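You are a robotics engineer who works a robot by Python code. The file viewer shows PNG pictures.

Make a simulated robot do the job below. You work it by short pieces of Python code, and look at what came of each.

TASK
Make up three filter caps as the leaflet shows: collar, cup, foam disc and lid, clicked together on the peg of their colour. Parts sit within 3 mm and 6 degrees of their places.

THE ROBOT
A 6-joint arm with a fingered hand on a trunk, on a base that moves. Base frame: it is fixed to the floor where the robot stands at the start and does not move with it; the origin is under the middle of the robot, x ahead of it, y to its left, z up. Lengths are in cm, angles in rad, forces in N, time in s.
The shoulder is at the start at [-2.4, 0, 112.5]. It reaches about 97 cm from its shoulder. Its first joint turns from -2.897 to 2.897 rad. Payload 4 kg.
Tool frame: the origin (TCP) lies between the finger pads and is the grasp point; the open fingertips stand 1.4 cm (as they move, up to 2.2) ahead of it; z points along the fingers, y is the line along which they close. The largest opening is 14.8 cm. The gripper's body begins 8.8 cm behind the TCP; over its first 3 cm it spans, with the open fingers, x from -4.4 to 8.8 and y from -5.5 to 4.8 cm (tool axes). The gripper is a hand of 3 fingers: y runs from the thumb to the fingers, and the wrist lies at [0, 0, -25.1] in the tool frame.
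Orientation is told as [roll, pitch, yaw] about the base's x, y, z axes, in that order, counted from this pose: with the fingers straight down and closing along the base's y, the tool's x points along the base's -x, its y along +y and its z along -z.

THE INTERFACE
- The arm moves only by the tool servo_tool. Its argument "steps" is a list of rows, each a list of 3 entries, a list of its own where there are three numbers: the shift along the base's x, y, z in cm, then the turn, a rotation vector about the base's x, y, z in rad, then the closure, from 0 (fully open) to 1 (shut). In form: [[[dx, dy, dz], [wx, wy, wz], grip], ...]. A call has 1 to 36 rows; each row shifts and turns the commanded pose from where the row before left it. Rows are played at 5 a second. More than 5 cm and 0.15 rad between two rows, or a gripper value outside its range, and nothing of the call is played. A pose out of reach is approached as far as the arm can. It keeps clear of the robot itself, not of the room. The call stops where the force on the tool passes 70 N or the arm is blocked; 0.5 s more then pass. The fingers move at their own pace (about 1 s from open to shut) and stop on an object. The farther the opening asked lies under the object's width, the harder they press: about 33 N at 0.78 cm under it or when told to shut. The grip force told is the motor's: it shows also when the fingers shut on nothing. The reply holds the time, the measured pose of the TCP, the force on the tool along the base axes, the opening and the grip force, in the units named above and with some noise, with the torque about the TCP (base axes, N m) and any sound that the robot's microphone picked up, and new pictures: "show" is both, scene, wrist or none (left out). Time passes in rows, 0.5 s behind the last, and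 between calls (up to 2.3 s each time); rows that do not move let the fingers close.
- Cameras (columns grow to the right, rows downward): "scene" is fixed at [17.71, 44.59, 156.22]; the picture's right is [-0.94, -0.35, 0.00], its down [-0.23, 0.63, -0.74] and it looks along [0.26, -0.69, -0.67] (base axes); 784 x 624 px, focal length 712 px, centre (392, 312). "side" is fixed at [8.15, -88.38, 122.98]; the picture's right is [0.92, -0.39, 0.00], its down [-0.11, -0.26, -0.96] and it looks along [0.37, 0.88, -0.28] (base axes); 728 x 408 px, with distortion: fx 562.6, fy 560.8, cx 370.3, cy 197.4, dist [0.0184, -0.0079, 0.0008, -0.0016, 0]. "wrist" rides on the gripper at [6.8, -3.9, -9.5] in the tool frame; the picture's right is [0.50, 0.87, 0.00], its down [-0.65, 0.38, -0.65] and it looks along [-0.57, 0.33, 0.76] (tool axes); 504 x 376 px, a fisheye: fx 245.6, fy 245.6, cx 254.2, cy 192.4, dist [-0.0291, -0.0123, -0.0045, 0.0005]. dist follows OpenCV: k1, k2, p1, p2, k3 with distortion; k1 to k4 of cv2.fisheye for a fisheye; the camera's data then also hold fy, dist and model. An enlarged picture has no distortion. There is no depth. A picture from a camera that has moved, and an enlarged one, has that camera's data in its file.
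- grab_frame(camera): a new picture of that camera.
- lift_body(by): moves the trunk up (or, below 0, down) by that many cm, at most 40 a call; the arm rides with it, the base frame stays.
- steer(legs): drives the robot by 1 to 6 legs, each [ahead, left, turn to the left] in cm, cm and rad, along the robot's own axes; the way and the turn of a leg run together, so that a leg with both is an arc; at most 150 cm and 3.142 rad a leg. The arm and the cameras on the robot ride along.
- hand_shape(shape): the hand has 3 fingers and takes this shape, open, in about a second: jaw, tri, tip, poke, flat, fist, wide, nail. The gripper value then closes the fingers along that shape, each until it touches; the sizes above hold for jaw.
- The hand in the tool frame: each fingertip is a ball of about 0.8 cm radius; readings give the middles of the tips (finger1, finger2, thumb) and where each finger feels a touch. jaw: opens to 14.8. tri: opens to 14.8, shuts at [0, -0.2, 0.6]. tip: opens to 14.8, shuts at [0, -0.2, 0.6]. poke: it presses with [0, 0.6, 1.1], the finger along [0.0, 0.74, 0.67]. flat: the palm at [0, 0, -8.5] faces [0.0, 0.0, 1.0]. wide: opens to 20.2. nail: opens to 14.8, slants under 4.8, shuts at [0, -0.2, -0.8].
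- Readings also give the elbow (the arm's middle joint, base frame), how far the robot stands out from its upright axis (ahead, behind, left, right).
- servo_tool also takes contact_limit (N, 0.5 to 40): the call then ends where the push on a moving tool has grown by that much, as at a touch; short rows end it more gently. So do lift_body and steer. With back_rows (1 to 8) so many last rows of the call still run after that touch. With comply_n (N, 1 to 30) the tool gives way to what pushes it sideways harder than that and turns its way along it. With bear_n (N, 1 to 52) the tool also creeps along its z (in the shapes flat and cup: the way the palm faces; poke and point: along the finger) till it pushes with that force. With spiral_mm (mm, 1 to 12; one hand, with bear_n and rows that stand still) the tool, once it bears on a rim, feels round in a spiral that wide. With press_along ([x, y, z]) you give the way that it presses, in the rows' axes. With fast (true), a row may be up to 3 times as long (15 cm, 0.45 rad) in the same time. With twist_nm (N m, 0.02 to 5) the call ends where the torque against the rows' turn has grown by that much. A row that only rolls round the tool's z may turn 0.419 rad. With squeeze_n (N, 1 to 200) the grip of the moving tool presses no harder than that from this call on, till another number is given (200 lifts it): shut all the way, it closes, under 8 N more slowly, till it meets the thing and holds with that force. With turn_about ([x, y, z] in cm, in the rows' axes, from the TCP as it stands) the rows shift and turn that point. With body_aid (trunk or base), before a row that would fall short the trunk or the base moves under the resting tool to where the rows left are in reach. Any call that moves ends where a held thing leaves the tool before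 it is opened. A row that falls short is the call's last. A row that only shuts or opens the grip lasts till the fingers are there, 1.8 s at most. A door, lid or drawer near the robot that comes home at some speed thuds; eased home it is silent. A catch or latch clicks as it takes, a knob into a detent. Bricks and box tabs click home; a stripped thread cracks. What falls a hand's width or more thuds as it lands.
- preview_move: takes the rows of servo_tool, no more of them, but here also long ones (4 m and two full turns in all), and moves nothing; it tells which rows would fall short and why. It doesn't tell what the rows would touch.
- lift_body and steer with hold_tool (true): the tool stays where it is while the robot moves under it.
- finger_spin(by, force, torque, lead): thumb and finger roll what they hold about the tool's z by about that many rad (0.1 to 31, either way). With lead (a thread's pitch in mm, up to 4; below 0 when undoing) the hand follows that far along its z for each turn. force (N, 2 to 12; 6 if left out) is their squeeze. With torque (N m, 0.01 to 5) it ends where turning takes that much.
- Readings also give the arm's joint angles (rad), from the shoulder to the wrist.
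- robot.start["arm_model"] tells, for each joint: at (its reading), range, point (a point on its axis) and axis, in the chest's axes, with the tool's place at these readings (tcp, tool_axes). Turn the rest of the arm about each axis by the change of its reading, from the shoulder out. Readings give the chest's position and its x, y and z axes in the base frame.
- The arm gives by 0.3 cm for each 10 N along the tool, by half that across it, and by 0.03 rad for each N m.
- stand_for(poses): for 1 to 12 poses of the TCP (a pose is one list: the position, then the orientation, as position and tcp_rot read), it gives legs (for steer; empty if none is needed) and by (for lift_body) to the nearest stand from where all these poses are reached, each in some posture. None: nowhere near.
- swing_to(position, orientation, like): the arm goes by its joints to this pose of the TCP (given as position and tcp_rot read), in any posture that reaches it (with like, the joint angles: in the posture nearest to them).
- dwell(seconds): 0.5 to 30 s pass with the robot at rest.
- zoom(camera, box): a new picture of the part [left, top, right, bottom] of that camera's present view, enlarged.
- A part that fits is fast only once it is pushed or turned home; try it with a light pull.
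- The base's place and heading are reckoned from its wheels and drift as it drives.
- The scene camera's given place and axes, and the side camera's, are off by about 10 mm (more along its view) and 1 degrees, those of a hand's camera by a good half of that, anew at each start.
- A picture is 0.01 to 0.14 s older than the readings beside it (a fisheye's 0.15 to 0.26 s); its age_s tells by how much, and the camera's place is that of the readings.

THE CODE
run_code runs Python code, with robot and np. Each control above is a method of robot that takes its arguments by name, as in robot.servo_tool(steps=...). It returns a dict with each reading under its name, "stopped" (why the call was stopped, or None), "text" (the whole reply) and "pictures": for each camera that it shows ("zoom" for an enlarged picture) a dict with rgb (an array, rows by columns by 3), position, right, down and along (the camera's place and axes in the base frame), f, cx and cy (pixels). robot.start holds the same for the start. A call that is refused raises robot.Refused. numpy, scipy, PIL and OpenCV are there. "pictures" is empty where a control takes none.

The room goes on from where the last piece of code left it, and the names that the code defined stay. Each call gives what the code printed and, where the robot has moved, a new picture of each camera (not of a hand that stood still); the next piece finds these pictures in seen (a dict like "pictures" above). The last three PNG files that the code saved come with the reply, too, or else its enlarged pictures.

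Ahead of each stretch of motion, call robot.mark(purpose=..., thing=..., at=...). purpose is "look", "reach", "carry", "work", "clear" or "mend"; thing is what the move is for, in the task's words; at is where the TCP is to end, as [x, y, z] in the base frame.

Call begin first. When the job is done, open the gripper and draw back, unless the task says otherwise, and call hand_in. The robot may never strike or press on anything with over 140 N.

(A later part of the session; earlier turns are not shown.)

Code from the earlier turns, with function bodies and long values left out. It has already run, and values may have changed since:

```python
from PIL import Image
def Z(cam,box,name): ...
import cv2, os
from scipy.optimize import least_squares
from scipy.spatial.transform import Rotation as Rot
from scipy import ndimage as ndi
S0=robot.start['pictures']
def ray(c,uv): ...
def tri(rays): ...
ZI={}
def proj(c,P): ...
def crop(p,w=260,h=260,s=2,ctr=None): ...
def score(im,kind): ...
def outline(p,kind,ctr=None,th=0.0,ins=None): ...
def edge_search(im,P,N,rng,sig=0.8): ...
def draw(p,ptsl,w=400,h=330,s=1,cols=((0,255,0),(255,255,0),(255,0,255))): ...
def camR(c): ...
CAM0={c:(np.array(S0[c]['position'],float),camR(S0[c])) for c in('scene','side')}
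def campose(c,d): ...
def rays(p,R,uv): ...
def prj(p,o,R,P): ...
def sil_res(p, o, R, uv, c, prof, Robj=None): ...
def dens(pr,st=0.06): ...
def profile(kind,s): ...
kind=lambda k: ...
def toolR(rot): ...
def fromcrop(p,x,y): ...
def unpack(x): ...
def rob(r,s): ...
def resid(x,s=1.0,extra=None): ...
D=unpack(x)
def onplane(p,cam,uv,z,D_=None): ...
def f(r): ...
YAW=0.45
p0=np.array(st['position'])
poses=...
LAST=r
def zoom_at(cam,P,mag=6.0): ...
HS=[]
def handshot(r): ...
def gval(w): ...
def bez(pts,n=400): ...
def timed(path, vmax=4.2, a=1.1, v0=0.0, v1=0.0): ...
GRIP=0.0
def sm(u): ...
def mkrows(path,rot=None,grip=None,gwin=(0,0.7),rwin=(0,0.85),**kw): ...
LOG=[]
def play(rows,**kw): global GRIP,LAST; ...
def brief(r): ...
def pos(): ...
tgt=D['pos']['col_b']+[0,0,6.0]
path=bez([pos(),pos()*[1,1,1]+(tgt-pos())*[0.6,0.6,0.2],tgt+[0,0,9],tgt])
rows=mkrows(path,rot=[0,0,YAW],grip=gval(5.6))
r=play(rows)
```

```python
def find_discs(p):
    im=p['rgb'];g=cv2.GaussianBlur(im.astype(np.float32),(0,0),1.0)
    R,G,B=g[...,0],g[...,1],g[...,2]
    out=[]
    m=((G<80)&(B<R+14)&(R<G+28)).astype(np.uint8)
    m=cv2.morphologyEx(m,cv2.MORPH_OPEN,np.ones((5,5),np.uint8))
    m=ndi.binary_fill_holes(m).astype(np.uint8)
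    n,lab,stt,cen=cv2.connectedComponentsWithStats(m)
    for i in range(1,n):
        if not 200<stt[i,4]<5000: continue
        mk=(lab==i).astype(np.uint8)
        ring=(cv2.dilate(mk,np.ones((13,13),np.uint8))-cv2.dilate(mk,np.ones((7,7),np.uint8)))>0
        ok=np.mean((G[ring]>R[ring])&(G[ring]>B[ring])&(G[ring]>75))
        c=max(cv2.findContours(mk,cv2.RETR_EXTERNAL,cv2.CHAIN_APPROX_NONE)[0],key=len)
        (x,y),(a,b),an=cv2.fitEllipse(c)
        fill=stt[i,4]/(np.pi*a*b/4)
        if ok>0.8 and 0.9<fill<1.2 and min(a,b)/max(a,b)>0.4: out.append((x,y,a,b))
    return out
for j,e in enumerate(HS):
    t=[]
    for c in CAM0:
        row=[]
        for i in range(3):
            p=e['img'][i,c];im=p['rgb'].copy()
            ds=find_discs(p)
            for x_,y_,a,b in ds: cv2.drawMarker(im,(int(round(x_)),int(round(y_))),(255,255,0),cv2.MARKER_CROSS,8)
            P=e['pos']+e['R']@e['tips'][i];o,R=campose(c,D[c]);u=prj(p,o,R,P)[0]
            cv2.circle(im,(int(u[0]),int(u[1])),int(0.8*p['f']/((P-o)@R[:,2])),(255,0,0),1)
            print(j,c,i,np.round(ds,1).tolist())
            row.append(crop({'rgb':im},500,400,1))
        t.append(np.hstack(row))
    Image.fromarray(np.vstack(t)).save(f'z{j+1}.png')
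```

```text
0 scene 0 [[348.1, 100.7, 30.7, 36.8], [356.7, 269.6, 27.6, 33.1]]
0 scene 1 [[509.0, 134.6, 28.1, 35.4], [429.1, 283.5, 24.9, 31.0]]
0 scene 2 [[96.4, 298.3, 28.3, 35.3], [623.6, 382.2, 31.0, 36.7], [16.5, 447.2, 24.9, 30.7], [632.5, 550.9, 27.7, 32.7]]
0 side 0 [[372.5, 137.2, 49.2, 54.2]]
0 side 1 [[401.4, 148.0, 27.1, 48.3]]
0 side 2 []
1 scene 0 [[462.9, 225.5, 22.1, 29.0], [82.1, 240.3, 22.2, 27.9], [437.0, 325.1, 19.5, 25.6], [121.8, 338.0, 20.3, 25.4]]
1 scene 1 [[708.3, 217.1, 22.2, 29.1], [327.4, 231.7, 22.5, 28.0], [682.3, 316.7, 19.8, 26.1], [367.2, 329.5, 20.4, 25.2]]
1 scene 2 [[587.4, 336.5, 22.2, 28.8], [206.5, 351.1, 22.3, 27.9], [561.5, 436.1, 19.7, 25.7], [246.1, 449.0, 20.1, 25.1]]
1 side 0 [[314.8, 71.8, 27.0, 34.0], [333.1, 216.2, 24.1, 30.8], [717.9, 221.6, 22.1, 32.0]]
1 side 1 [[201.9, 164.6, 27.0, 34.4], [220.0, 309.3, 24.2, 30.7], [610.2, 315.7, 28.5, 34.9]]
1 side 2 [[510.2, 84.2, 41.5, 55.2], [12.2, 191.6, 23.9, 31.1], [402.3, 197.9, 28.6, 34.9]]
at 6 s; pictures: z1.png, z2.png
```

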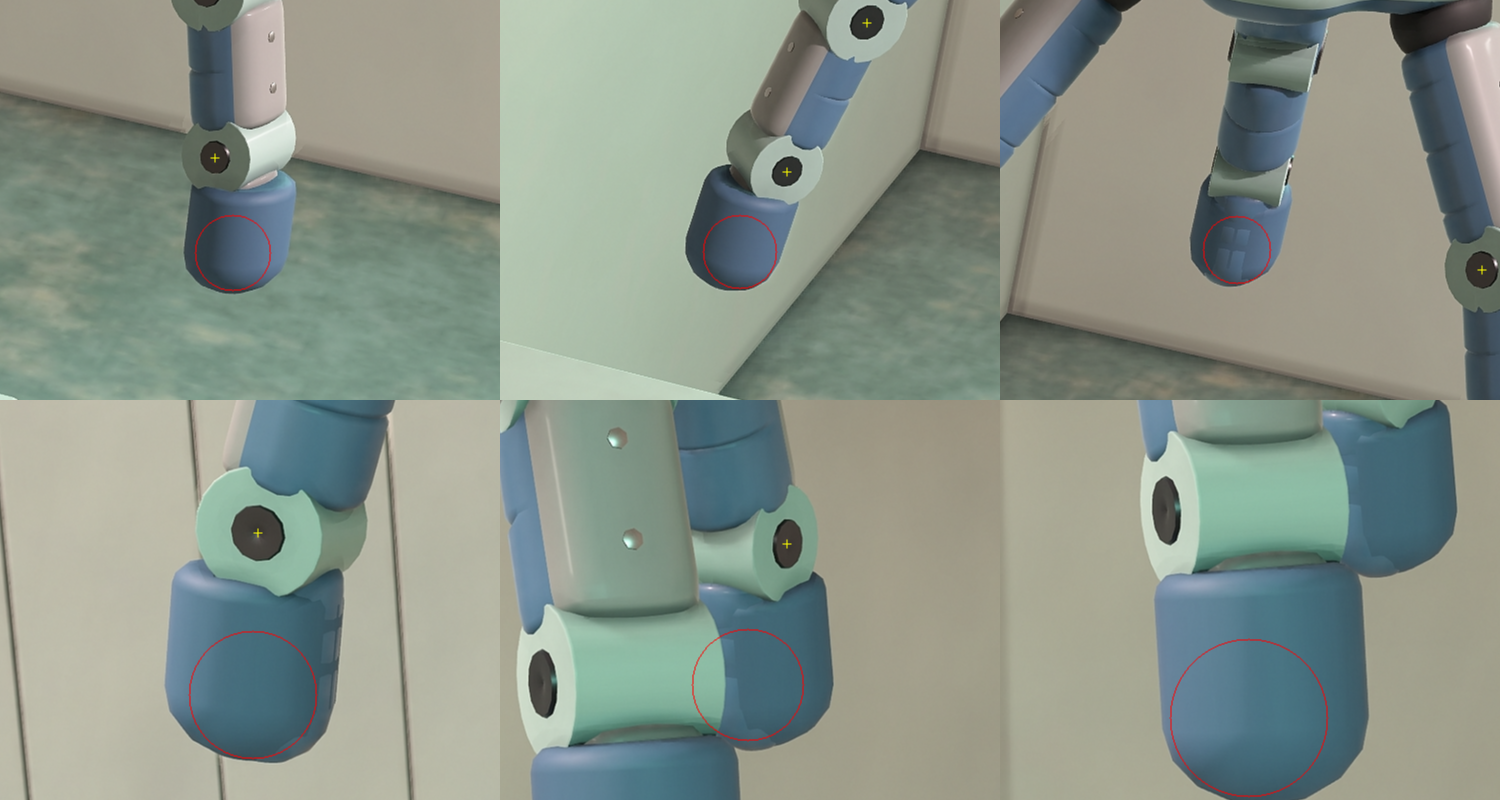

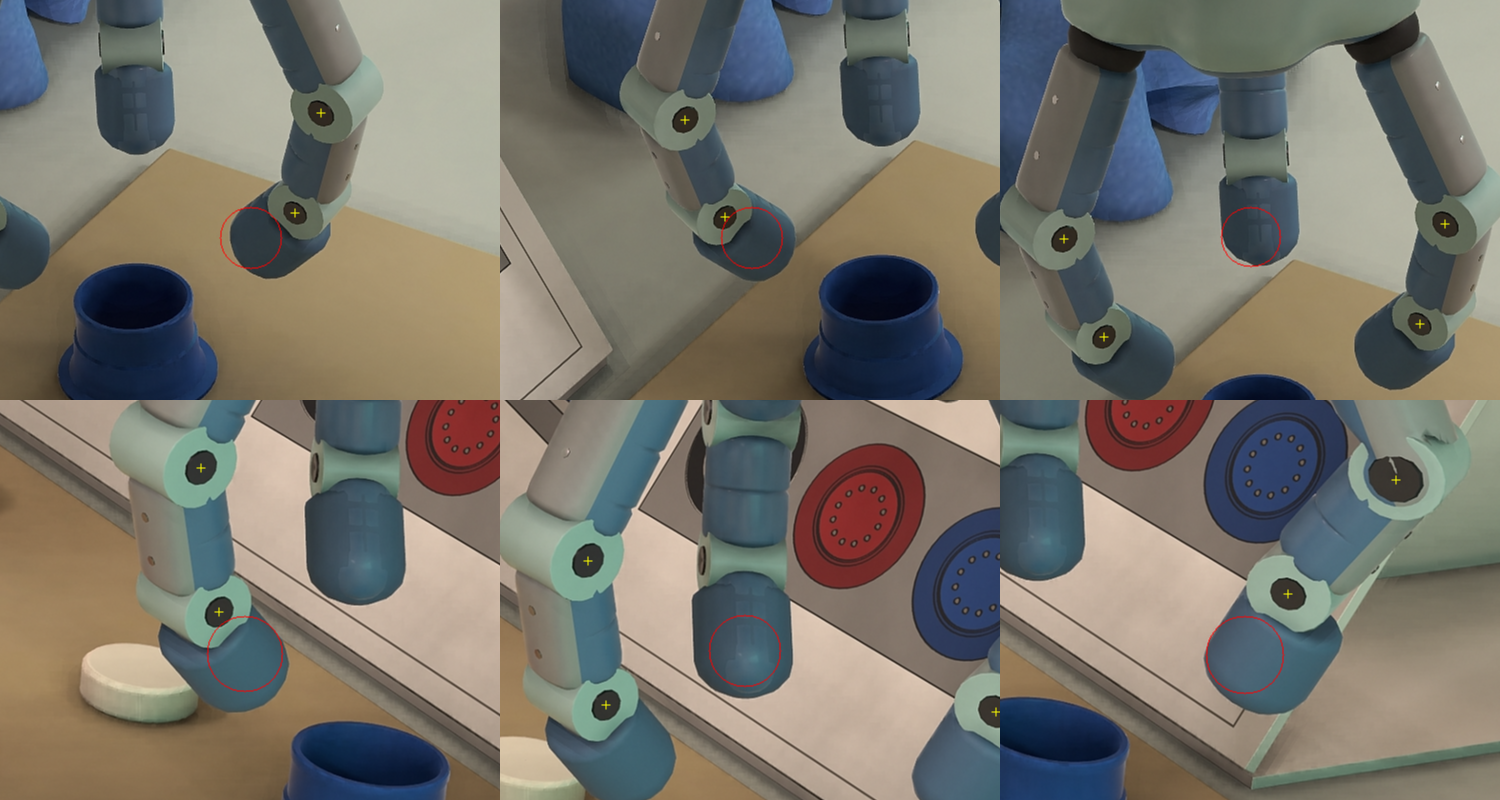

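```python
PHI=np.radians([30,150,270])
def disc_model(e,q,w,dz=np.zeros(3)):
    # q=(Rd,hd,Rm,hm) ; w=(wd,wm,wd_thumb,wm_thumb)
    out={}
    for i in range(3):
        er=np.array([np.cos(PHI[i]),np.sin(PHI[i]),0]);et=np.array([-er[1],er[0],0])
        for j in(0,1):
            for s in(-1,1):
                out[i,j,s]=e['pos']+dz+e['R']@(er*q[2*j]+et*s*w[j+(2 if i==2 else 0)]+[0,0,q[2*j+1]])
    return out
def assoc(e,q,w):
    M=disc_model(e,q,w);obs={}
    for (i,c),p in e['img'].items():
        o,R=campose(c,D[c])
        for x_,y_,a,b in e.setdefault('ds',{}).setdefault((i,c),find_discs(p)):
            best=None
            for k,P in M.items():
                et=e['R']@np.array([-np.sin(PHI[k[0]]),np.cos(PHI[k[0]]),0])*k[2]
                v=(o-P)/np.linalg.norm(o-P)
                if et@v<0.25: continue
                dd=np.linalg.norm(prj(p,o,R,P)[0]-[x_,y_])*np.linalg.norm(o-P)/p['f']
                if best is None or dd<best[0]: best=(dd,k)
            if best and best[0]<1.2 and not(best[1][0]==2 and best[1][1]==1) and 30<x_<p['rgb'].shape[1]-30: obs[c,best[1]]=(p,np.array([x_,y_]))
    return obs
W0=np.array([0.95,1.05,0.95,1.05])
HS[0]['q']=np.array([8.2,-1.6,7.6,-4.6]);HS[1]['q']=np.array([4.9,-1.1,5.9,-3.9])
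for e in HS:
    e['obs']=assoc(e,e['q'],W0);print(list(e['obs'].keys()))
def f(x):
    w=np.array([x[0],x[1],x[0],x[1]]);out=[(x[:2]-W0[:2])/0.2];L=x[2]
    for j,e in enumerate(HS):
        q=x[3+j*7:7+j*7];dz=x[7+j*7:10+j*7]
        M=disc_model(e,q,w,dz)
        for (c,k),(p,uv) in e['obs'].items(): out.append(prj(p,*campose(c,D[c]),M[k])[0]-uv)
        Rt=np.hypot(e['tips'][:,0],e['tips'][:,1]).mean();ht=e['tips'][:,2].mean()
        out.append([(np.hypot(q[0]-Rt,q[1]-ht)-L)/0.02]);out.append(dz/(0.5 if j else np.array([.5,.5,.05])))
    return np.concatenate(out)
x=np.concatenate([[0.95,1.05,2.2]]+[np.r_[e['q'],0,0,0] for e in HS])
sol=least_squares(f,x);print(sol.x[:3].round(3),sol.x[3:].reshape(-1,7).round(3),sol.fun.round(1))
```

```text
[('scene', (0, 1, 1)), ('scene', (0, 0, 1)), ('side', (0, 0, -1)), ('scene', (1, 1, -1)), ('scene', (1, 0, -1)), ('side', (1, 0, 1))]
[('scene', (0, 1, 1)), ('scene', (1, 1, -1)), ('scene', (0, 0, 1)), ('scene', (1, 0, -1)), ('side', (0, 1, -1)), ('side', (0, 0, -1)), ('side', (2, 0, 1))]
[0.787 0.99  2.138] [[ 7.771 -1.47   6.67  -4.713  0.042 -0.104  0.   ]
 [ 4.792 -1.168  5.838 -4.413 -0.309 -0.043 -0.02 ]] [ -0.8  -0.3   0.3  -0.3   1.5   0.2   1.   -0.8   0.2   0.5  -0.3   0.7
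   0.1   0.5   0.    0.1  -0.2   0.   -3.4   3.7   3.8   3.2  -7.8  -1.4
   7.5  -2.4  -5.1  -5.8  -1.5 -10.9   7.3  14.1  -0.   -0.6  -0.1  -0. ]
at 6 s; pictures: none, as the robot has not moved
```

```python
for e in HS: e['obs']={k:v for k,v in e['obs'].items() if k[1][0]!=2}
sol=least_squares(f,x);print(sol.x[:3].round(3),sol.x[3:].reshape(-1,7).round(3),sol.fun.round(1))
HX=sol.x.copy()
```

```text
[0.802 0.904 2.142] [[ 7.767 -1.474  6.627 -4.679  0.042 -0.095 -0.   ]
 [ 5.025 -0.99   5.907 -4.283 -0.207 -0.25   0.029]] [-0.7 -0.7  0.5 -0.3  0.8  0.4  0.8 -1.   0.4  0.5  0.1  1.1  0.6  0.3
 -0.   0.1 -0.2 -0.   0.2  0.2 -0.   0.  -0.1  0.2  0.  -0.2  0.3 -0.1
 -0.2  0.   0.  -0.4 -0.5  0.1]
at 6 s; pictures: none, as the robot has not moved
```

```python
CAL=[(HS[0]['pos']+HX[7:10],HS[0]['pos'],0.08),(HS[1]['pos']+HX[14:17],HS[1]['pos'],0.04)]  # (seen, read, sigma)
def v2r(P):
    # vision frame -> arm readings: similarity prior + smooth local part (Gaussian process)
    c0=np.array([45,-15.]);
    def basis(p):
        d=p[:2]-c0
        return np.array([[1,0,d[0]*0.01,-d[1]*0.01],[0,1,d[1]*0.01,d[0]*0.01]])*[0.5,0.5,0.8,0.8]
    def K(a,b): return basis(a)@basis(b).T+np.eye(2)*0.06**2*np.exp(-np.sum((a-b)**2)/(2*18**2))
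    V=[c[0] for c in CAL]
    KK=np.block([[K(a,b) for b in V] for a in V])+np.diag(np.repeat([c[2]**2 for c in CAL],2))
    y=np.concatenate([(c[1]-c[0])[:2] for c in CAL])
    d=np.hstack([K(np.array(P,float),b) for b in V])@np.linalg.solve(KK,y)
    return np.array(P,float)+[d[0],d[1],0]
for k in('col_b','peg_b','peg_k','col_r','col_k'): print(k,(v2r(D['pos'][k])-D['pos'][k]).round(2))
tgt=v2r(D['pos']['col_b'])+[0,0,2.5]
robot.mark(purpose='reach',thing='blue collar',at=list(tgt))
rows=mkrows(bez([pos(),[tgt[0],tgt[1],pos()[2]-1],tgt]),rot=[0,0,YAW],grip=gval(4.6),gwin=(0.3,1),vmax=1.2,a=0.7)
r=play(rows,contact_limit=6);brief(r)
if r['stopped'] is None:
    r=play([[[0,0,0],[0,0,0],gval(2.2)]],squeeze_n=16);brief(r)
Image.fromarray(zoom_at('scene',tgt,6)['rgb']).save('z1.png')
Image.fromarray(zoom_at('side',tgt,5)['rgb']).save('z2.png')
```

```text
col_b [0.2  0.25 0.  ]
peg_b [0.01 0.48 0.  ]
peg_k [0.02 0.39 0.  ]
col_r [0.17 0.37 0.  ]
col_k [0.08 0.19 0.  ]
clock: 7.8 | position: [60.32, -38.02, 88.7] | tcp_rot: [-0.002, 0.0, 0.45] | wrist_force: [0.5, -0.3, 0.5] | ft_torque: [-0.04, 0.03, 0.01] | grip_width: 4.62 | grip_force: 0.1 | fingertips: [[2.57, 1.48, 0.65], [-2.59, 1.51, 0.6], [-0.07, -3.12, 0.6]] | joint angles: [0.353, 0.948, 0.0, 1.002, 0.049, 1.065, -2.396] | joints allow a turn about the tool's z of: [5.411, -0.524]
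clock: 8.8 | position: [60.32, -38.02, 88.71] | tcp_rot: [-0.002, 0.0, 0.45] | wrist_force: [0.3, 0.5, -0.3] | mean force: [0.13, 0.15, -0.06] | ft_torque: [0.0, -0.01, 0.01] | grip_width: 3.03 | grip_force: 15.6 | fingertips: [[1.82, 1.02, 0.49], [-1.67, 1.03, 0.47], [0.03, -2.13, 0.53]] | touch: [[1.34, 0.65, 0.43], [-1.33, 0.78, 0.51], [-0.06, -1.61, 0.43]] | joint angles: [0.353, 0.946, 0.0, 1.002, 0.049, 1.066, -2.396] | joints allow a turn about the tool's z of: [5.411, -0.524]
at 9 s; pictures: scene, wrist, side, z1.png, z2.png
```

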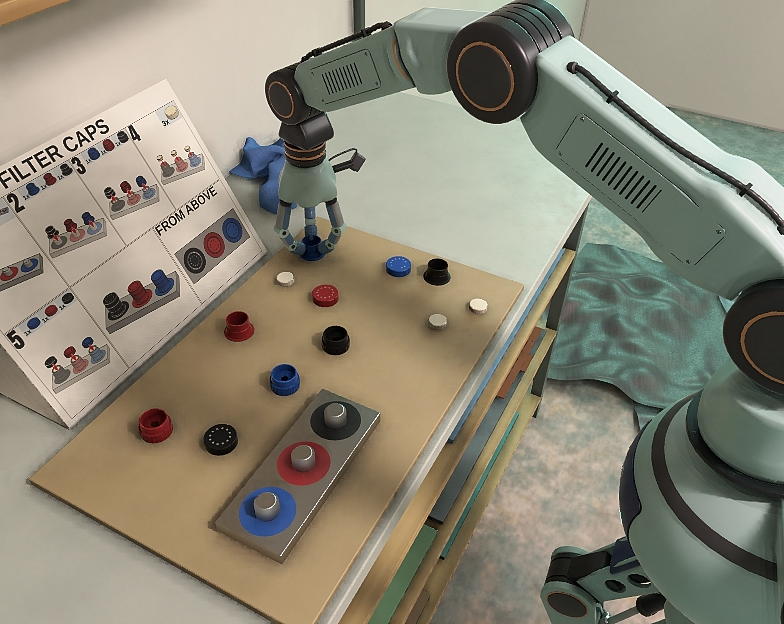

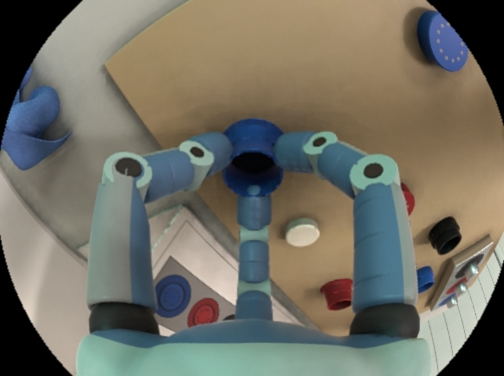

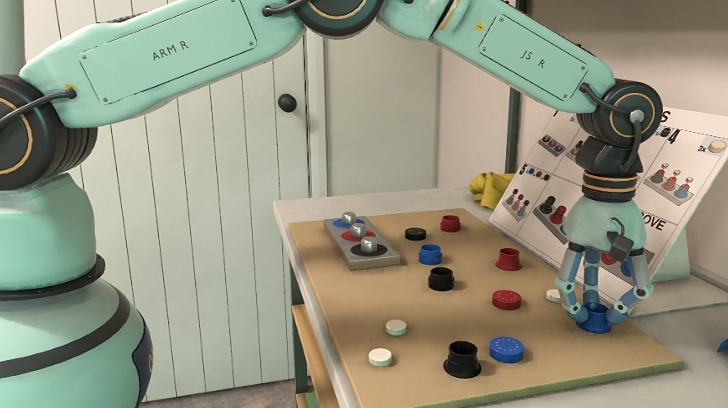

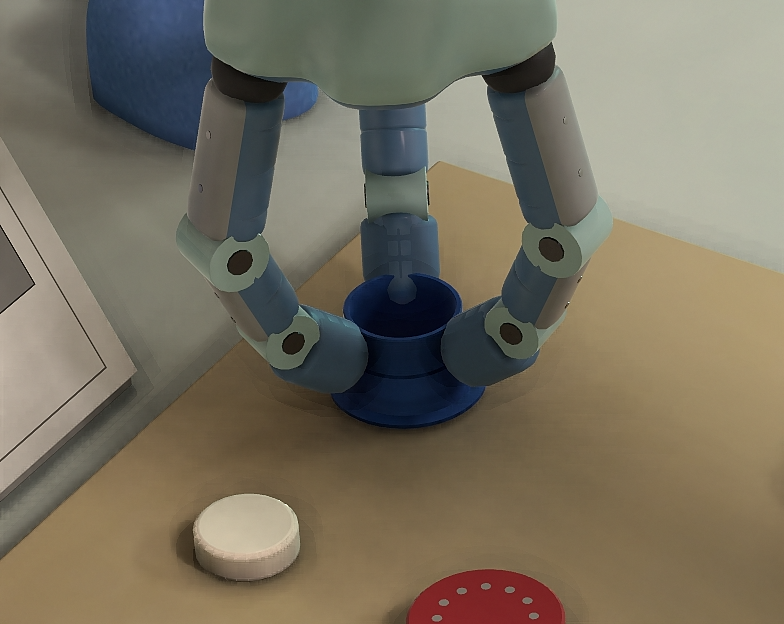

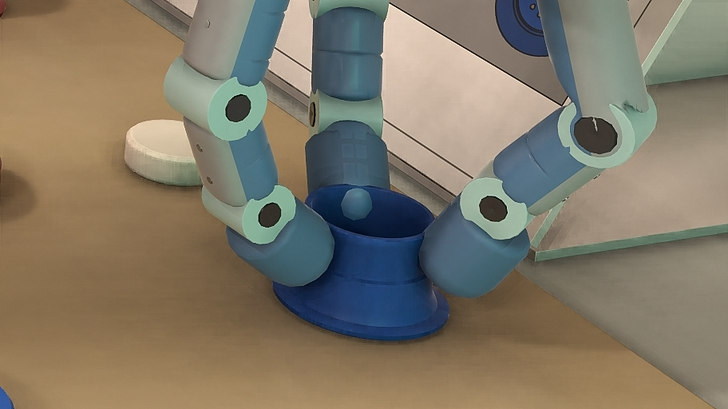

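```python
PROF={'col':dens(np.array([[2.11,0],[2.12,0.13],[1.93,0.17],[1.726,0.4],[1.648,0.7],[1.622,1.33],[1.55,1.4],[1.52,2.1],[1.56,2.3],[1.558,2.45],[1.5,2.5]])),
      'cup':profile('cup',D['sh']['cup']),'lid':profile('lid',D['sh']['lid']),'foam':profile('foam',D['sh']['foam']),
      'peg':dens([[1.34,0],[1.34,1.55],[1.05,2.02]])}
def sil_points(p,o,R,c,prof,Robj=None,n=120):
    Ro=np.eye(3) if Robj is None else Robj
    a=np.linspace(0,2*np.pi,n,endpoint=False)
    P=np.stack([np.outer(prof[:,0],np.cos(a)),np.outer(prof[:,0],np.sin(a)),np.outer(prof[:,1],np.ones(n))],-1).reshape(-1,3)@Ro.T+c
    uv=prj(p,o,R,P)
    keep=np.abs(sil_res(p,o,R,uv,c,prof,Robj))<0.25
    uv=uv[keep];P=P[keep]
    _,idx=np.unique(np.round(uv/3.5).astype(int),axis=0,return_index=True);uv=uv[idx];P=P[idx]
    g=np.stack([sil_res(p,o,R,uv+dd,c,prof,Robj)-sil_res(p,o,R,uv-dd,c,prof,Robj) for dd in([.7,0],[0,.7])],1)
    g/=np.linalg.norm(g,axis=1)[:,None]+1e-9
    return uv,g,P
def finger_balls(r):
    Rt=toolR(r['tcp_rot']);p=np.array(r['position']);p=2*p-v2r(p);B=[]
    for t in np.array(r['fingertips']):
        er=np.r_[t[:2]/np.hypot(*t[:2]),0]
        dj=t+er*1.7+[0,0,-1.3];mj=dj+er*1.3+[0,0,-3.1]
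        for u in np.linspace(0.1,1,5): B.append((p+Rt@(t+(dj-t)*u),1.12))
        for u in np.linspace(0,1,6): B.append((p+Rt@(dj+(mj-dj)*u),1.1))
    return B
def track(imgs,c0,prof,hand=None,tilt=False,fixz=False,zmin=-1,zmax=99,rngs=(12,7,4,2.5),save=None,occ=()):
    x=np.r_[np.array(c0,float),0,0]
    B=(finger_balls(hand) if hand is not None else [])+list(occ)
    RO=lambda x:Rot.from_rotvec([x[3],x[4],0]).as_matrix()
    for it,rng in enumerate(rngs):
        data=[]
        for cam,p in imgs:
            o,R=campose(cam,D[cam])
            uv,g,P=sil_points(p,o,R,x[:3],prof,RO(x))
            H,W=p['rgb'].shape[:2]
            zz=(P-x[:3])@RO(x)[:,2]
            ok=(uv[:,0]>5)&(uv[:,0]<W-5)&(uv[:,1]>5)&(uv[:,1]<H-5)&(zz>=zmin)&(zz<=zmax)
            for b,rad in B:
                db=(b-o)@R[:,2]
                ok&=~((np.linalg.norm(uv-prj(p,o,R,b),axis=1)<rad*p['f']/db)&(db-1.6<(P-o)@R[:,2]))
            if ok.sum()<3: continue
            q,s=edge_search(p['rgb'],uv[ok],g[ok],rng)
            data.append((p,o,R,q[s>5],cam))
        def f(y):
            out=[rob(sil_res(p,o,R,q,y[:3],prof,RO(y)),max(0.6,rng/5)) for p,o,R,q,_ in data]
            out.append(y[3:]/(0.05 if tilt and it>0 else 1e-4));out.append([(y[2]-c0[2])/(1e-4 if fixz else 0.3)]);out.append((y[:2]-c0[:2])/0.5)
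            return np.concatenate(out)
        x=least_squares(f,x,x_scale=[1,1,1,.3,.3]).x
    info=[(cam,len(q),int((np.abs(sil_res(p,o,R,q,x[:3],prof,RO(x)))<0.8).sum())) for p,o,R,q,cam in data]
    if save:
        t=[]
        for p,o,R,q,cam in data:
            im=cv2.resize(p['rgb'],None,fx=2,fy=2,interpolation=cv2.INTER_CUBIC)
            rs=np.abs(sil_res(p,o,R,q,x[:3],prof,RO(x)))
            for u,a in zip(q,rs): cv2.circle(im,(int(round(2*u[0]+.5)),int(round(2*u[1]+.5))),1,(0,255,0) if a<0.8 else (255,0,255),-1)
            ctr=prj(p,o,R,x[:3]+[0,0,0.3])[0]*2
            t.append(crop({'rgb':im},640,640,1,ctr))
        Image.fromarray(np.hstack(t)).save(save)
    return x,info
def shots(P): return [(c,zoom_at(c,P)) for c in CAM0]
def r2v(p): p=np.array(p,float);return 2*p-v2r(p)
c0=r2v(pos())-[0,0,2.39]
xx,info=track(shots(c0+[0,0,1]),c0,PROF['col'],hand=LAST,tilt=True,save='z1.png');print(xx.round(3),info,D['pos']['col_b'].round(3),pos())
# peg shape
def peg_fit(k):
    out=[]
    for cam in CAM0: out.append((cam,ZI[k,cam]))
    return out
for k in('peg_b','peg_r','peg_k'):
    xp,info=track(peg_fit(k),D['pos'][k],PROF['peg'],rngs=(5,3,2),save='z2.png');print(k,(xp[:3]-D['pos'][k]).round(3),info)
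```

```text
[ 6.0098e+01 -3.8169e+01  8.6369e+01  8.0000e-03  3.0000e-03] [('scene', 71, 71), ('side', 88, 86)] [ 60.064 -38.107  86.315] [ 60.32 -38.02  88.71]
peg_b [ 0.017 -0.032 -0.048] [('scene', 150, 99), ('side', 85, 38)]
peg_r [ 0.002 -0.008 -0.003] [('scene', 143, 91), ('side', 99, 56)]
peg_k [ 0.003  0.    -0.004] [('scene', 129, 57), ('side', 111, 72)]
at 9 s; pictures: z1.png, z2.png
```

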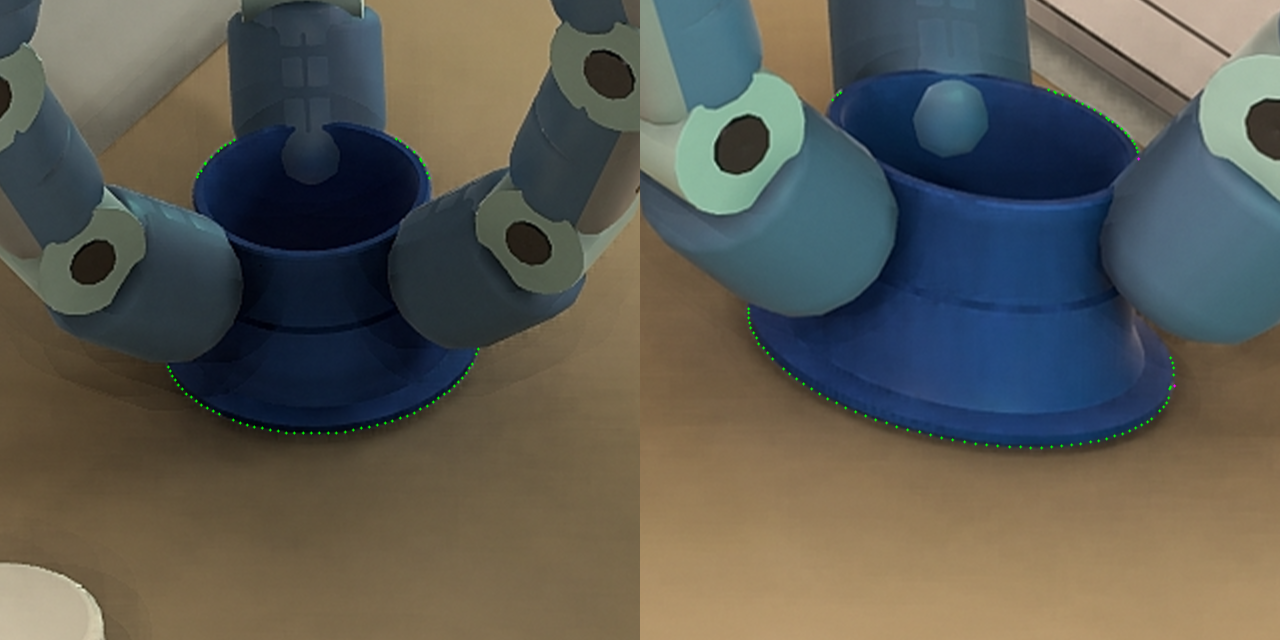

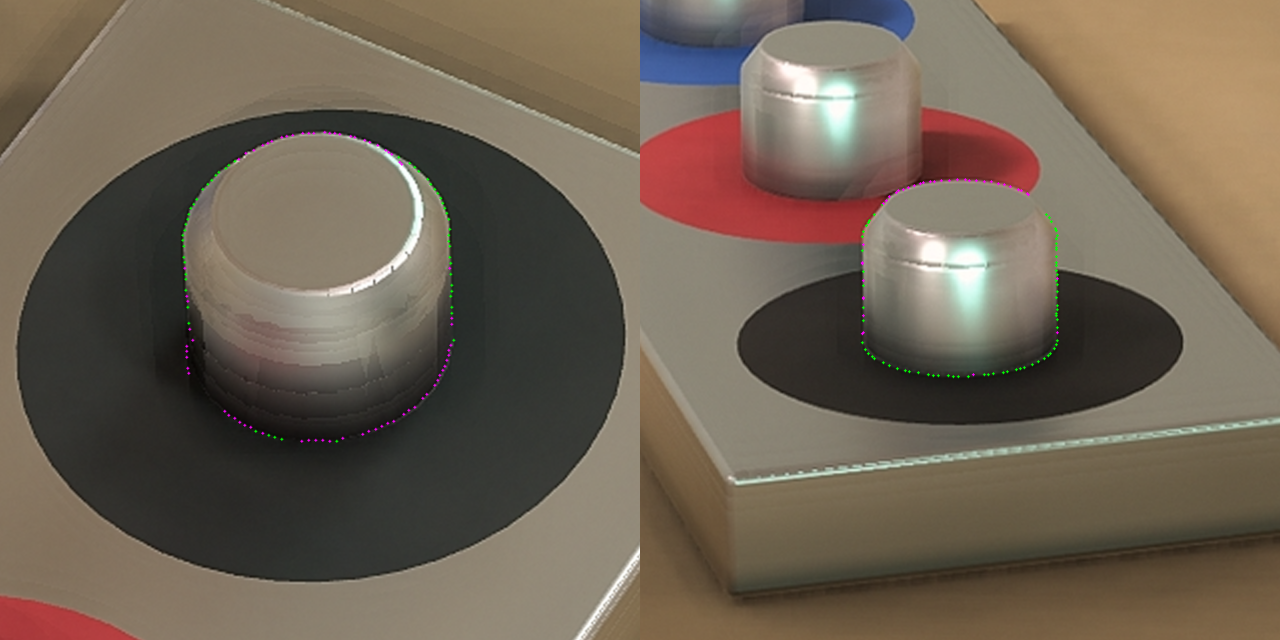

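```python
CAL.append((xx[:3]+[0,0,2.34],pos(),0.05))
HOLD=2.34
def arc(p0,p1,top,k0=0.0,k1=0.0):
    # rises straight, crosses at about 'top', comes down straight
    p0=np.array(p0,float);p1=np.array(p1,float)
    a=np.r_[p0[:2],top];b=np.r_[p1[:2],top]
    return bez([p0,(p0+a)/2+[0,0,0.5],a+[0,0,1],a*0.7+b*0.3+[0,0,1],a*0.3+b*0.7+[0,0,1],b+[0,0,1],(p1+b)/2+[0,0,0.5],p1],600)
tgt=v2r(D['pos']['peg_b'])+[0,0,2.6+HOLD]
path=arc(pos(),tgt,98)
for q in path[::50]: print(q.round(1),end=' ')
robot.mark(purpose='carry',thing='blue collar',at=list(v2r(D['pos']['peg_b'])+[0,0,HOLD]))
rows=mkrows(path,rot=[0,0,YAW],a=0.9)
print(len(rows),robot.preview_move(steps=rows)['text'].split('\n')[0])
r=play(rows);brief(r);print(tgt)
c0=r2v(pos())-[0,0,HOLD]
xx,info=track(shots(c0+[0,0,0.5]),c0,PROF['col'],hand=LAST,tilt=True,save='z1.png');print(xx.round(3),info,(xx[:3]-D['pos']['peg_b']).round(3),(pos()-xx[:3]).round(3))
```

```text
[ 60.3 -38.   88.7] [ 60.2 -37.8  91.6] [ 59.7 -36.3  94.1] [ 58.6 -33.1  96. ] [ 56.9 -28.2  97.3] [ 54.7 -21.9  98.1] [ 52.2 -14.8  98.4] [49.8 -7.8 98.4] [47.6 -1.5 98. ] [45.9  3.4 97.3] [44.8  6.6 96.2] [44.3  8.  94.7] 20 every row is in reach
clock: 13.1 | position: [44.13, 8.16, 93.14] | tcp_rot: [-0.002, 0.0, 0.45] | wrist_force: [0.8, 0.5, -0.7] | ft_torque: [-0.04, 0.0, 0.01] | grip_width: 3.02 | grip_force: 15.9 | fingertips: [[1.82, 1.02, 0.49], [-1.67, 1.03, 0.47], [0.03, -2.13, 0.53]] | touch: [[1.26, 0.69, 0.43], [-1.21, 0.81, 0.48], [-0.05, -1.56, 0.49]] | joint angles: [-0.476, 0.52, 0.0, 1.735, -0.093, 0.771, -1.484] | joints allow a turn about the tool's z of: [4.363, -1.396]
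[44.19108943  8.20161631 93.05152707]
[4.4088e+01 7.7510e+00 9.0670e+01 2.0000e-02 3.0000e-03] [('scene', 80, 66), ('side', 71, 60)] [-4.900e-02  1.000e-03  2.559e+00] [0.042 0.409 2.47 ]
at 13 s; pictures: scene, wrist, side, z1.png
```

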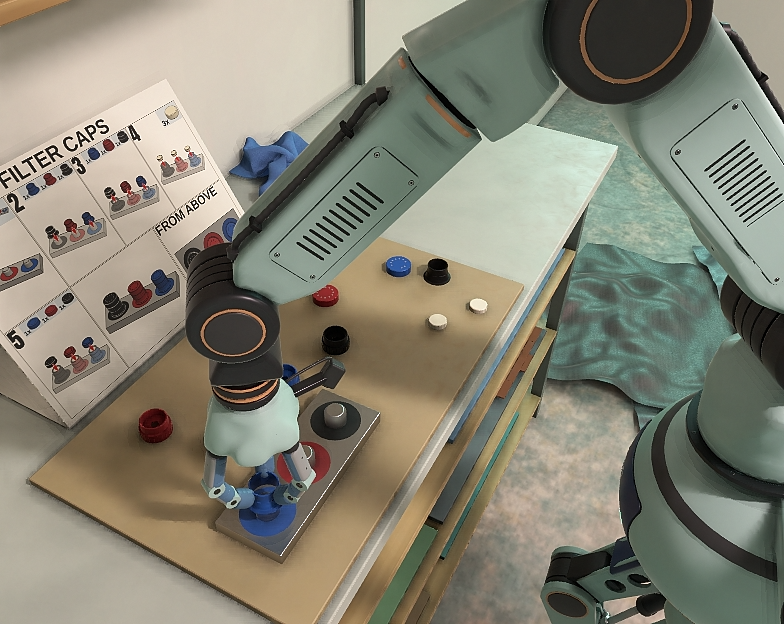

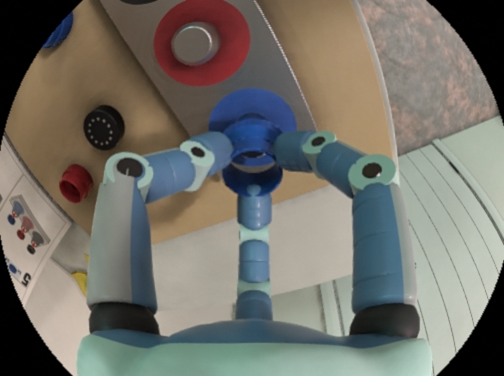

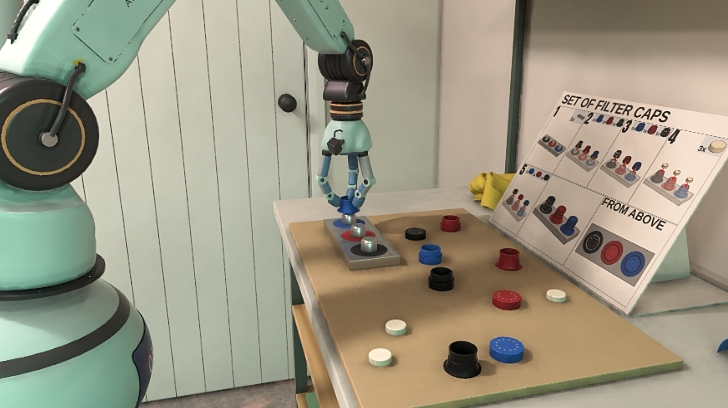

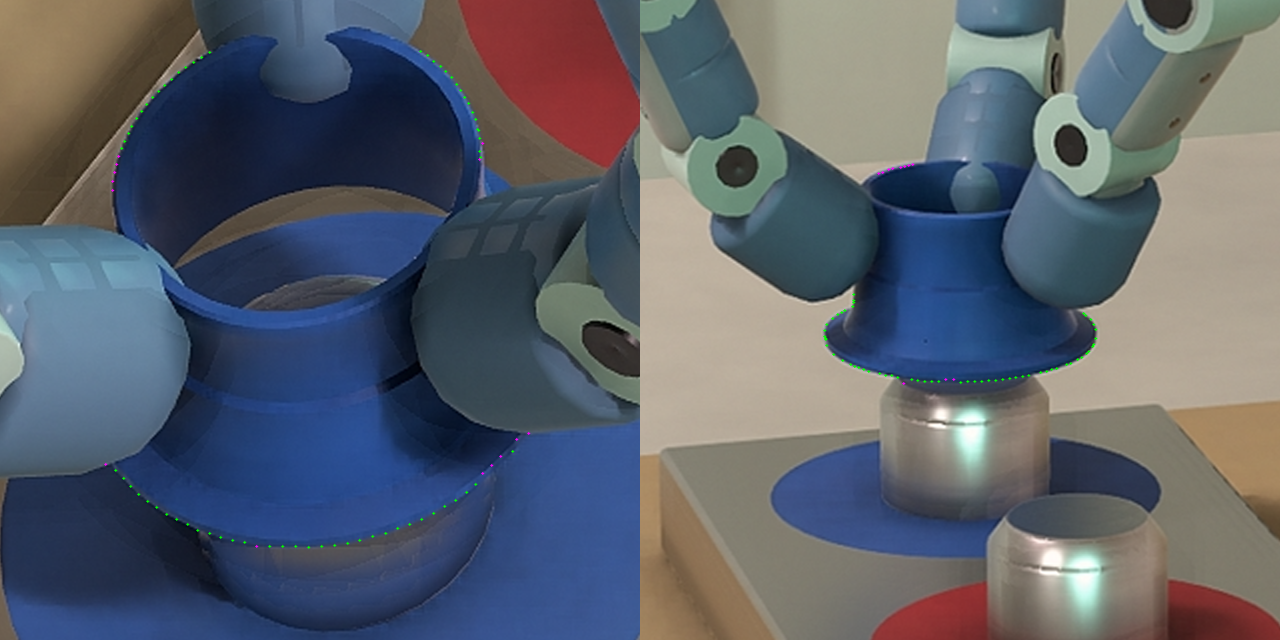

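```python
CAL.append((xx[:3],pos(),0.04))
def down_rows(dxy,zs): 
    rows=[[[0,0,-z],[0,0,0],GRIP] for z in zs]
    rows[0][0][0]=float(dxy[0]);rows[0][0][1]=float(dxy[1]);return rows
dxy=(D['pos']['peg_b']-xx[:3])[:2]
r=play(down_rows(dxy,[0.3,0.5,0.5,0.5,0.4,0.25,0.2,0.15,0.1]),contact_limit=8);brief(r)
c0=r2v(pos())-[0,0,2.47]
xx,info=track(shots(c0+[0,0,0.5]),c0,PROF['col'],hand=LAST,tilt=True,save='z1.png');print(xx.round(3),info,(xx[:3]-D['pos']['peg_b']).round(3),(pos()-xx[:3]).round(3))
```

```text
clock: 15.3 | position: [44.12, 8.2, 90.38] | tcp_rot: [-0.002, -0.001, 0.45] | wrist_force: [0.1, -2.1, 7.0] | ft_torque: [-0.04, -0.03, 0.04] | grip_width: 3.05 | grip_force: 15.9 | fingertips: [[1.62, 0.94, 0.33], [-1.67, 1.03, 0.47], [0.03, -2.13, 0.53]] | touch: [[1.26, 0.73, 0.47], [-1.32, 0.77, 0.54], [0.0, -1.67, 0.54]] | joint angles: [-0.475, 0.567, 0.0, 1.744, -0.099, 0.714, -1.477] | joints allow a turn about the tool's z of: [4.363, -1.396]
[ 4.4128e+01  7.7000e+00  8.8097e+01 -1.0000e-02 -1.8000e-02] [('scene', 76, 52), ('side', 55, 35)] [-0.009 -0.05  -0.015] [-0.008  0.5    2.283]
at 15 s; pictures: scene, wrist, side, z1.png
```

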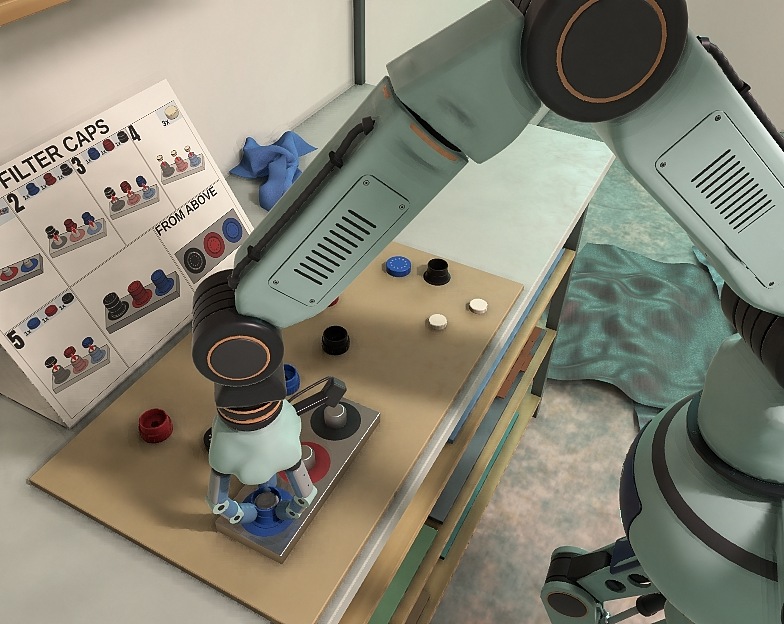

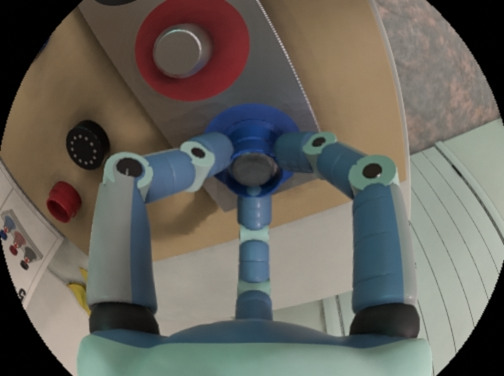

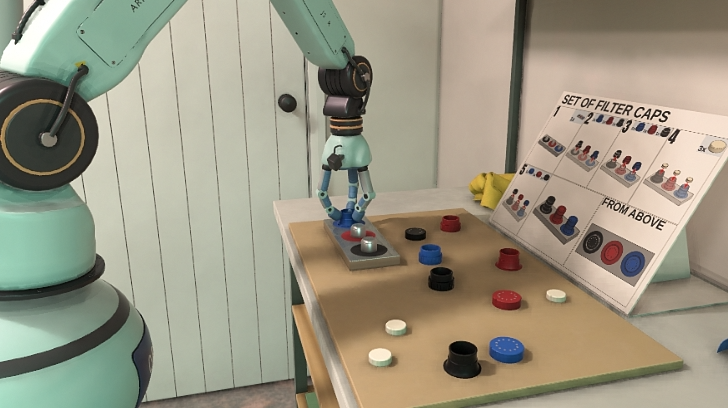

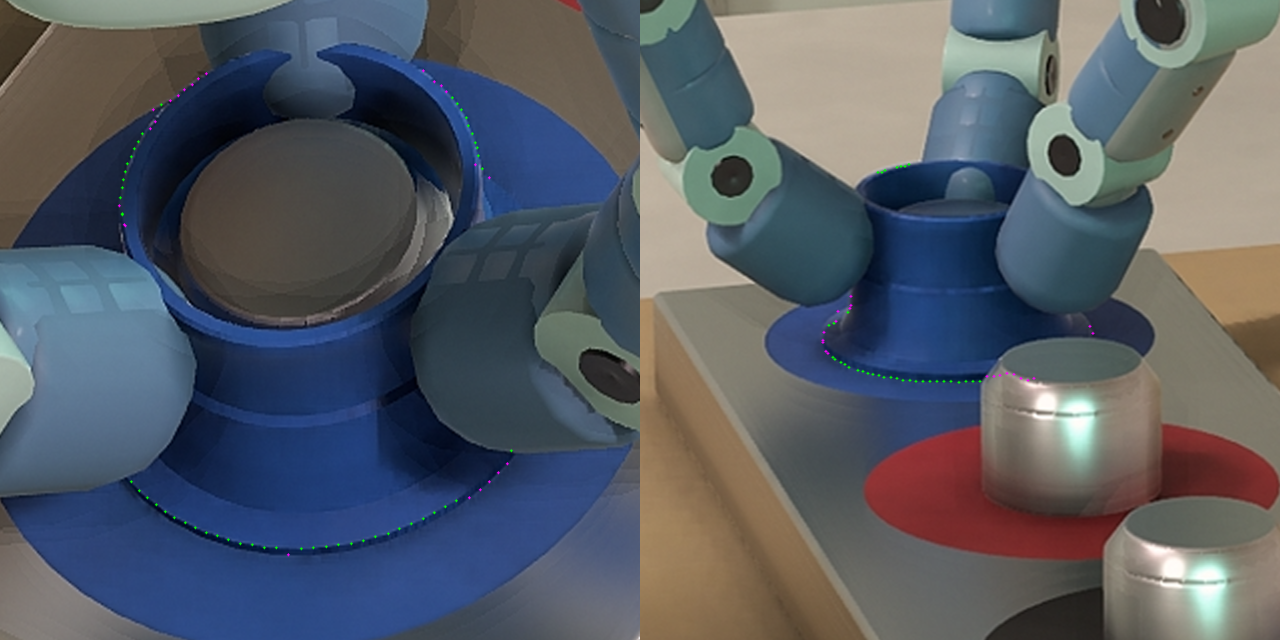

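```python
CMD=np.array([44.17,8.39,90.24])
CAL=[(HS[0]['pos']+HX[7:10],HS[0]['pos'].copy(),0.08),
     (HS[1]['pos']+HX[14:17],np.array([60.06,-38.11,92.32]),0.04),
     (np.array([60.098,-38.169,86.37]),np.array([60.25,-37.83,88.8]),0.04),
     (np.array([44.088,7.751,90.67]),np.array([44.12,8.39,93.14]),0.04)]
OFFS=[np.array(v) for v in([0,0,0],[-0.01,0.03,-0.02],[-0.07,0.19,0.10],[-0.01,0.23,0.0])]
def play(rows,**kw):
    global LAST,GRIP,CMD
    r=robot.servo_tool(steps=rows,**kw);LAST=r;GRIP=rows[-1][2];LOG.append(r['text'])
    if r['stopped'] is None and 'bear_n' not in kw:
        CMD=CMD+np.sum([q[0] for q in rows],0)
        if np.linalg.norm(r['wrist_force'])<2.5: OFFS.append(CMD-pos())
    else:
        print('STOPPED/BEAR:',r['stopped'])
        CMD=pos()+np.mean(OFFS[-6:],0)-np.array(r['wrist_force'])*[0.015,0.015,0.03]
    return r
def finger_balls(r):
    Rt=toolR(r['tcp_rot']);p=r2v(np.array(r['position'])+np.mean(OFFS[-6:],0));B=[]
    for t in np.array(r['fingertips']):
        er=np.r_[t[:2]/np.hypot(*t[:2]),0]
        dj=t+er*1.7+[0,0,-1.3];mj=dj+er*1.3+[0,0,-3.1]
        for u in np.linspace(0.1,1,5): B.append((p+Rt@(t+(dj-t)*u),1.12))
        for u in np.linspace(0,1,6): B.append((p+Rt@(dj+(mj-dj)*u),1.1))
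    return B
def arc2(p0,p1,top,s0=0.0,s1=0.0):
    # straight rise of s0, arc, straight descent of s1
    p0=np.array(p0,float);p1=np.array(p1,float)
    a=p0+[0,0,s0];b=p1+[0,0,s1]
    A=np.r_[a[:2],top];B=np.r_[b[:2],top]
    mid=bez([a,A,A*0.8+B*0.2,A*0.2+B*0.8,B,b],600)
    return np.vstack([np.linspace(p0,a,30)[:-1],mid,np.linspace(b,p1,30)[1:]]) if s0>0 and s1>0 else mid
def still(g): return [[0,0,0],[0,0,0],g]
def goto_pick(k,h,wopen,wrel,top=97,s0=2.0,s1=2.0,thing=None,prev=None):
    global GRIP
    tgt=v2r(D['pos'][k])+[0,0,h]
    if wrel:
        robot.mark(purpose='clear',thing=prev,at=list(CMD+[0,0,s0]))
        r=play([still(gval(wrel))])
    robot.mark(purpose='reach',thing=thing,at=list(tgt))
    rows=mkrows(arc2(CMD,tgt,top,s0,s1),grip=gval(wopen),gwin=(0.05,0.6),a=0.9)
    pv=robot.preview_move(steps=rows)['text'].split('\n')[0];assert 'every row' in pv,pv
    r=play(rows);brief(r);print('cmd',CMD.round(2));return r
r=goto_pick('col_r',2.45,4.9,4.3,thing='red collar',prev='blue collar')
if r['stopped'] is None and abs(r['wrist_force'][2])<3:
    r=play([still(gval(2.2))],squeeze_n=16);brief(r)
c0=D['pos']['col_r']
xx,info=track(shots(c0+[0,0,0.5]),c0,PROF['col'],hand=LAST,tilt=True,save='z1.png');print(xx.round(3),info,(xx[:3]-c0).round(3),(CMD-xx[:3]).round(3))
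c0=D['pos']['peg_b']
x2,info=track(shots(c0+[0,0,0.5]),c0,PROF['col'],tilt=True,save='z2.png',rngs=(6,4,2.5));print('blue on peg',(x2-np.r_[c0,0,0]).round(3),info)
```

```text
clock: 20.3 | position: [62.15, -17.43, 88.72] | tcp_rot: [-0.002, 0.0, 0.45] | wrist_force: [-0.9, -0.2, 0.3] | ft_torque: [0.0, 0.01, 0.02] | grip_width: 4.72 | grip_force: 0.1 | fingertips: [[2.84, 1.74, 0.61], [-2.82, 1.64, 0.64], [0.06, -3.2, 0.55]] | joint angles: [0.033, 0.871, 0.0, 1.145, 0.002, 0.993, -2.058] | joints allow a turn about the tool's z of: [5.061, -0.873]
cmd [ 62.16 -17.31  88.77]
clock: 21.2 | position: [62.15, -17.43, 88.75] | tcp_rot: [-0.002, 0.0, 0.45] | wrist_force: [0.6, 0.9, -1.2] | mean force: [0.13, -0.14, 0.14] | ft_torque: [-0.02, 0.03, -0.04] | grip_width: 2.78 | grip_force: 15.9 | fingertips: [[1.77, 1.09, 0.56], [-1.79, 1.15, 0.49], [-0.03, -1.93, 0.5]] | touch: [[1.32, 0.87, 0.57], [-1.36, 0.76, 0.53], [-0.1, -1.49, 0.49]] | joint angles: [0.033, 0.869, 0.0, 1.145, 0.002, 0.991, -2.058] | joints allow a turn about the tool's z of: [5.061, -0.873]
[ 6.1934e+01 -1.7569e+01  8.6418e+01  5.6000e-02  1.7000e-02] [('scene', 81, 48), ('side', 69, 39)] [-0.058  0.201  0.103] [0.231 0.262 2.347]
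blue on peg [-0.062 -0.026 -0.007 -0.004 -0.008] [('scene', 159, 108), ('side', 120, 98)]
at 21 s; pictures: scene, wrist, side, z1.png, z2.png
```

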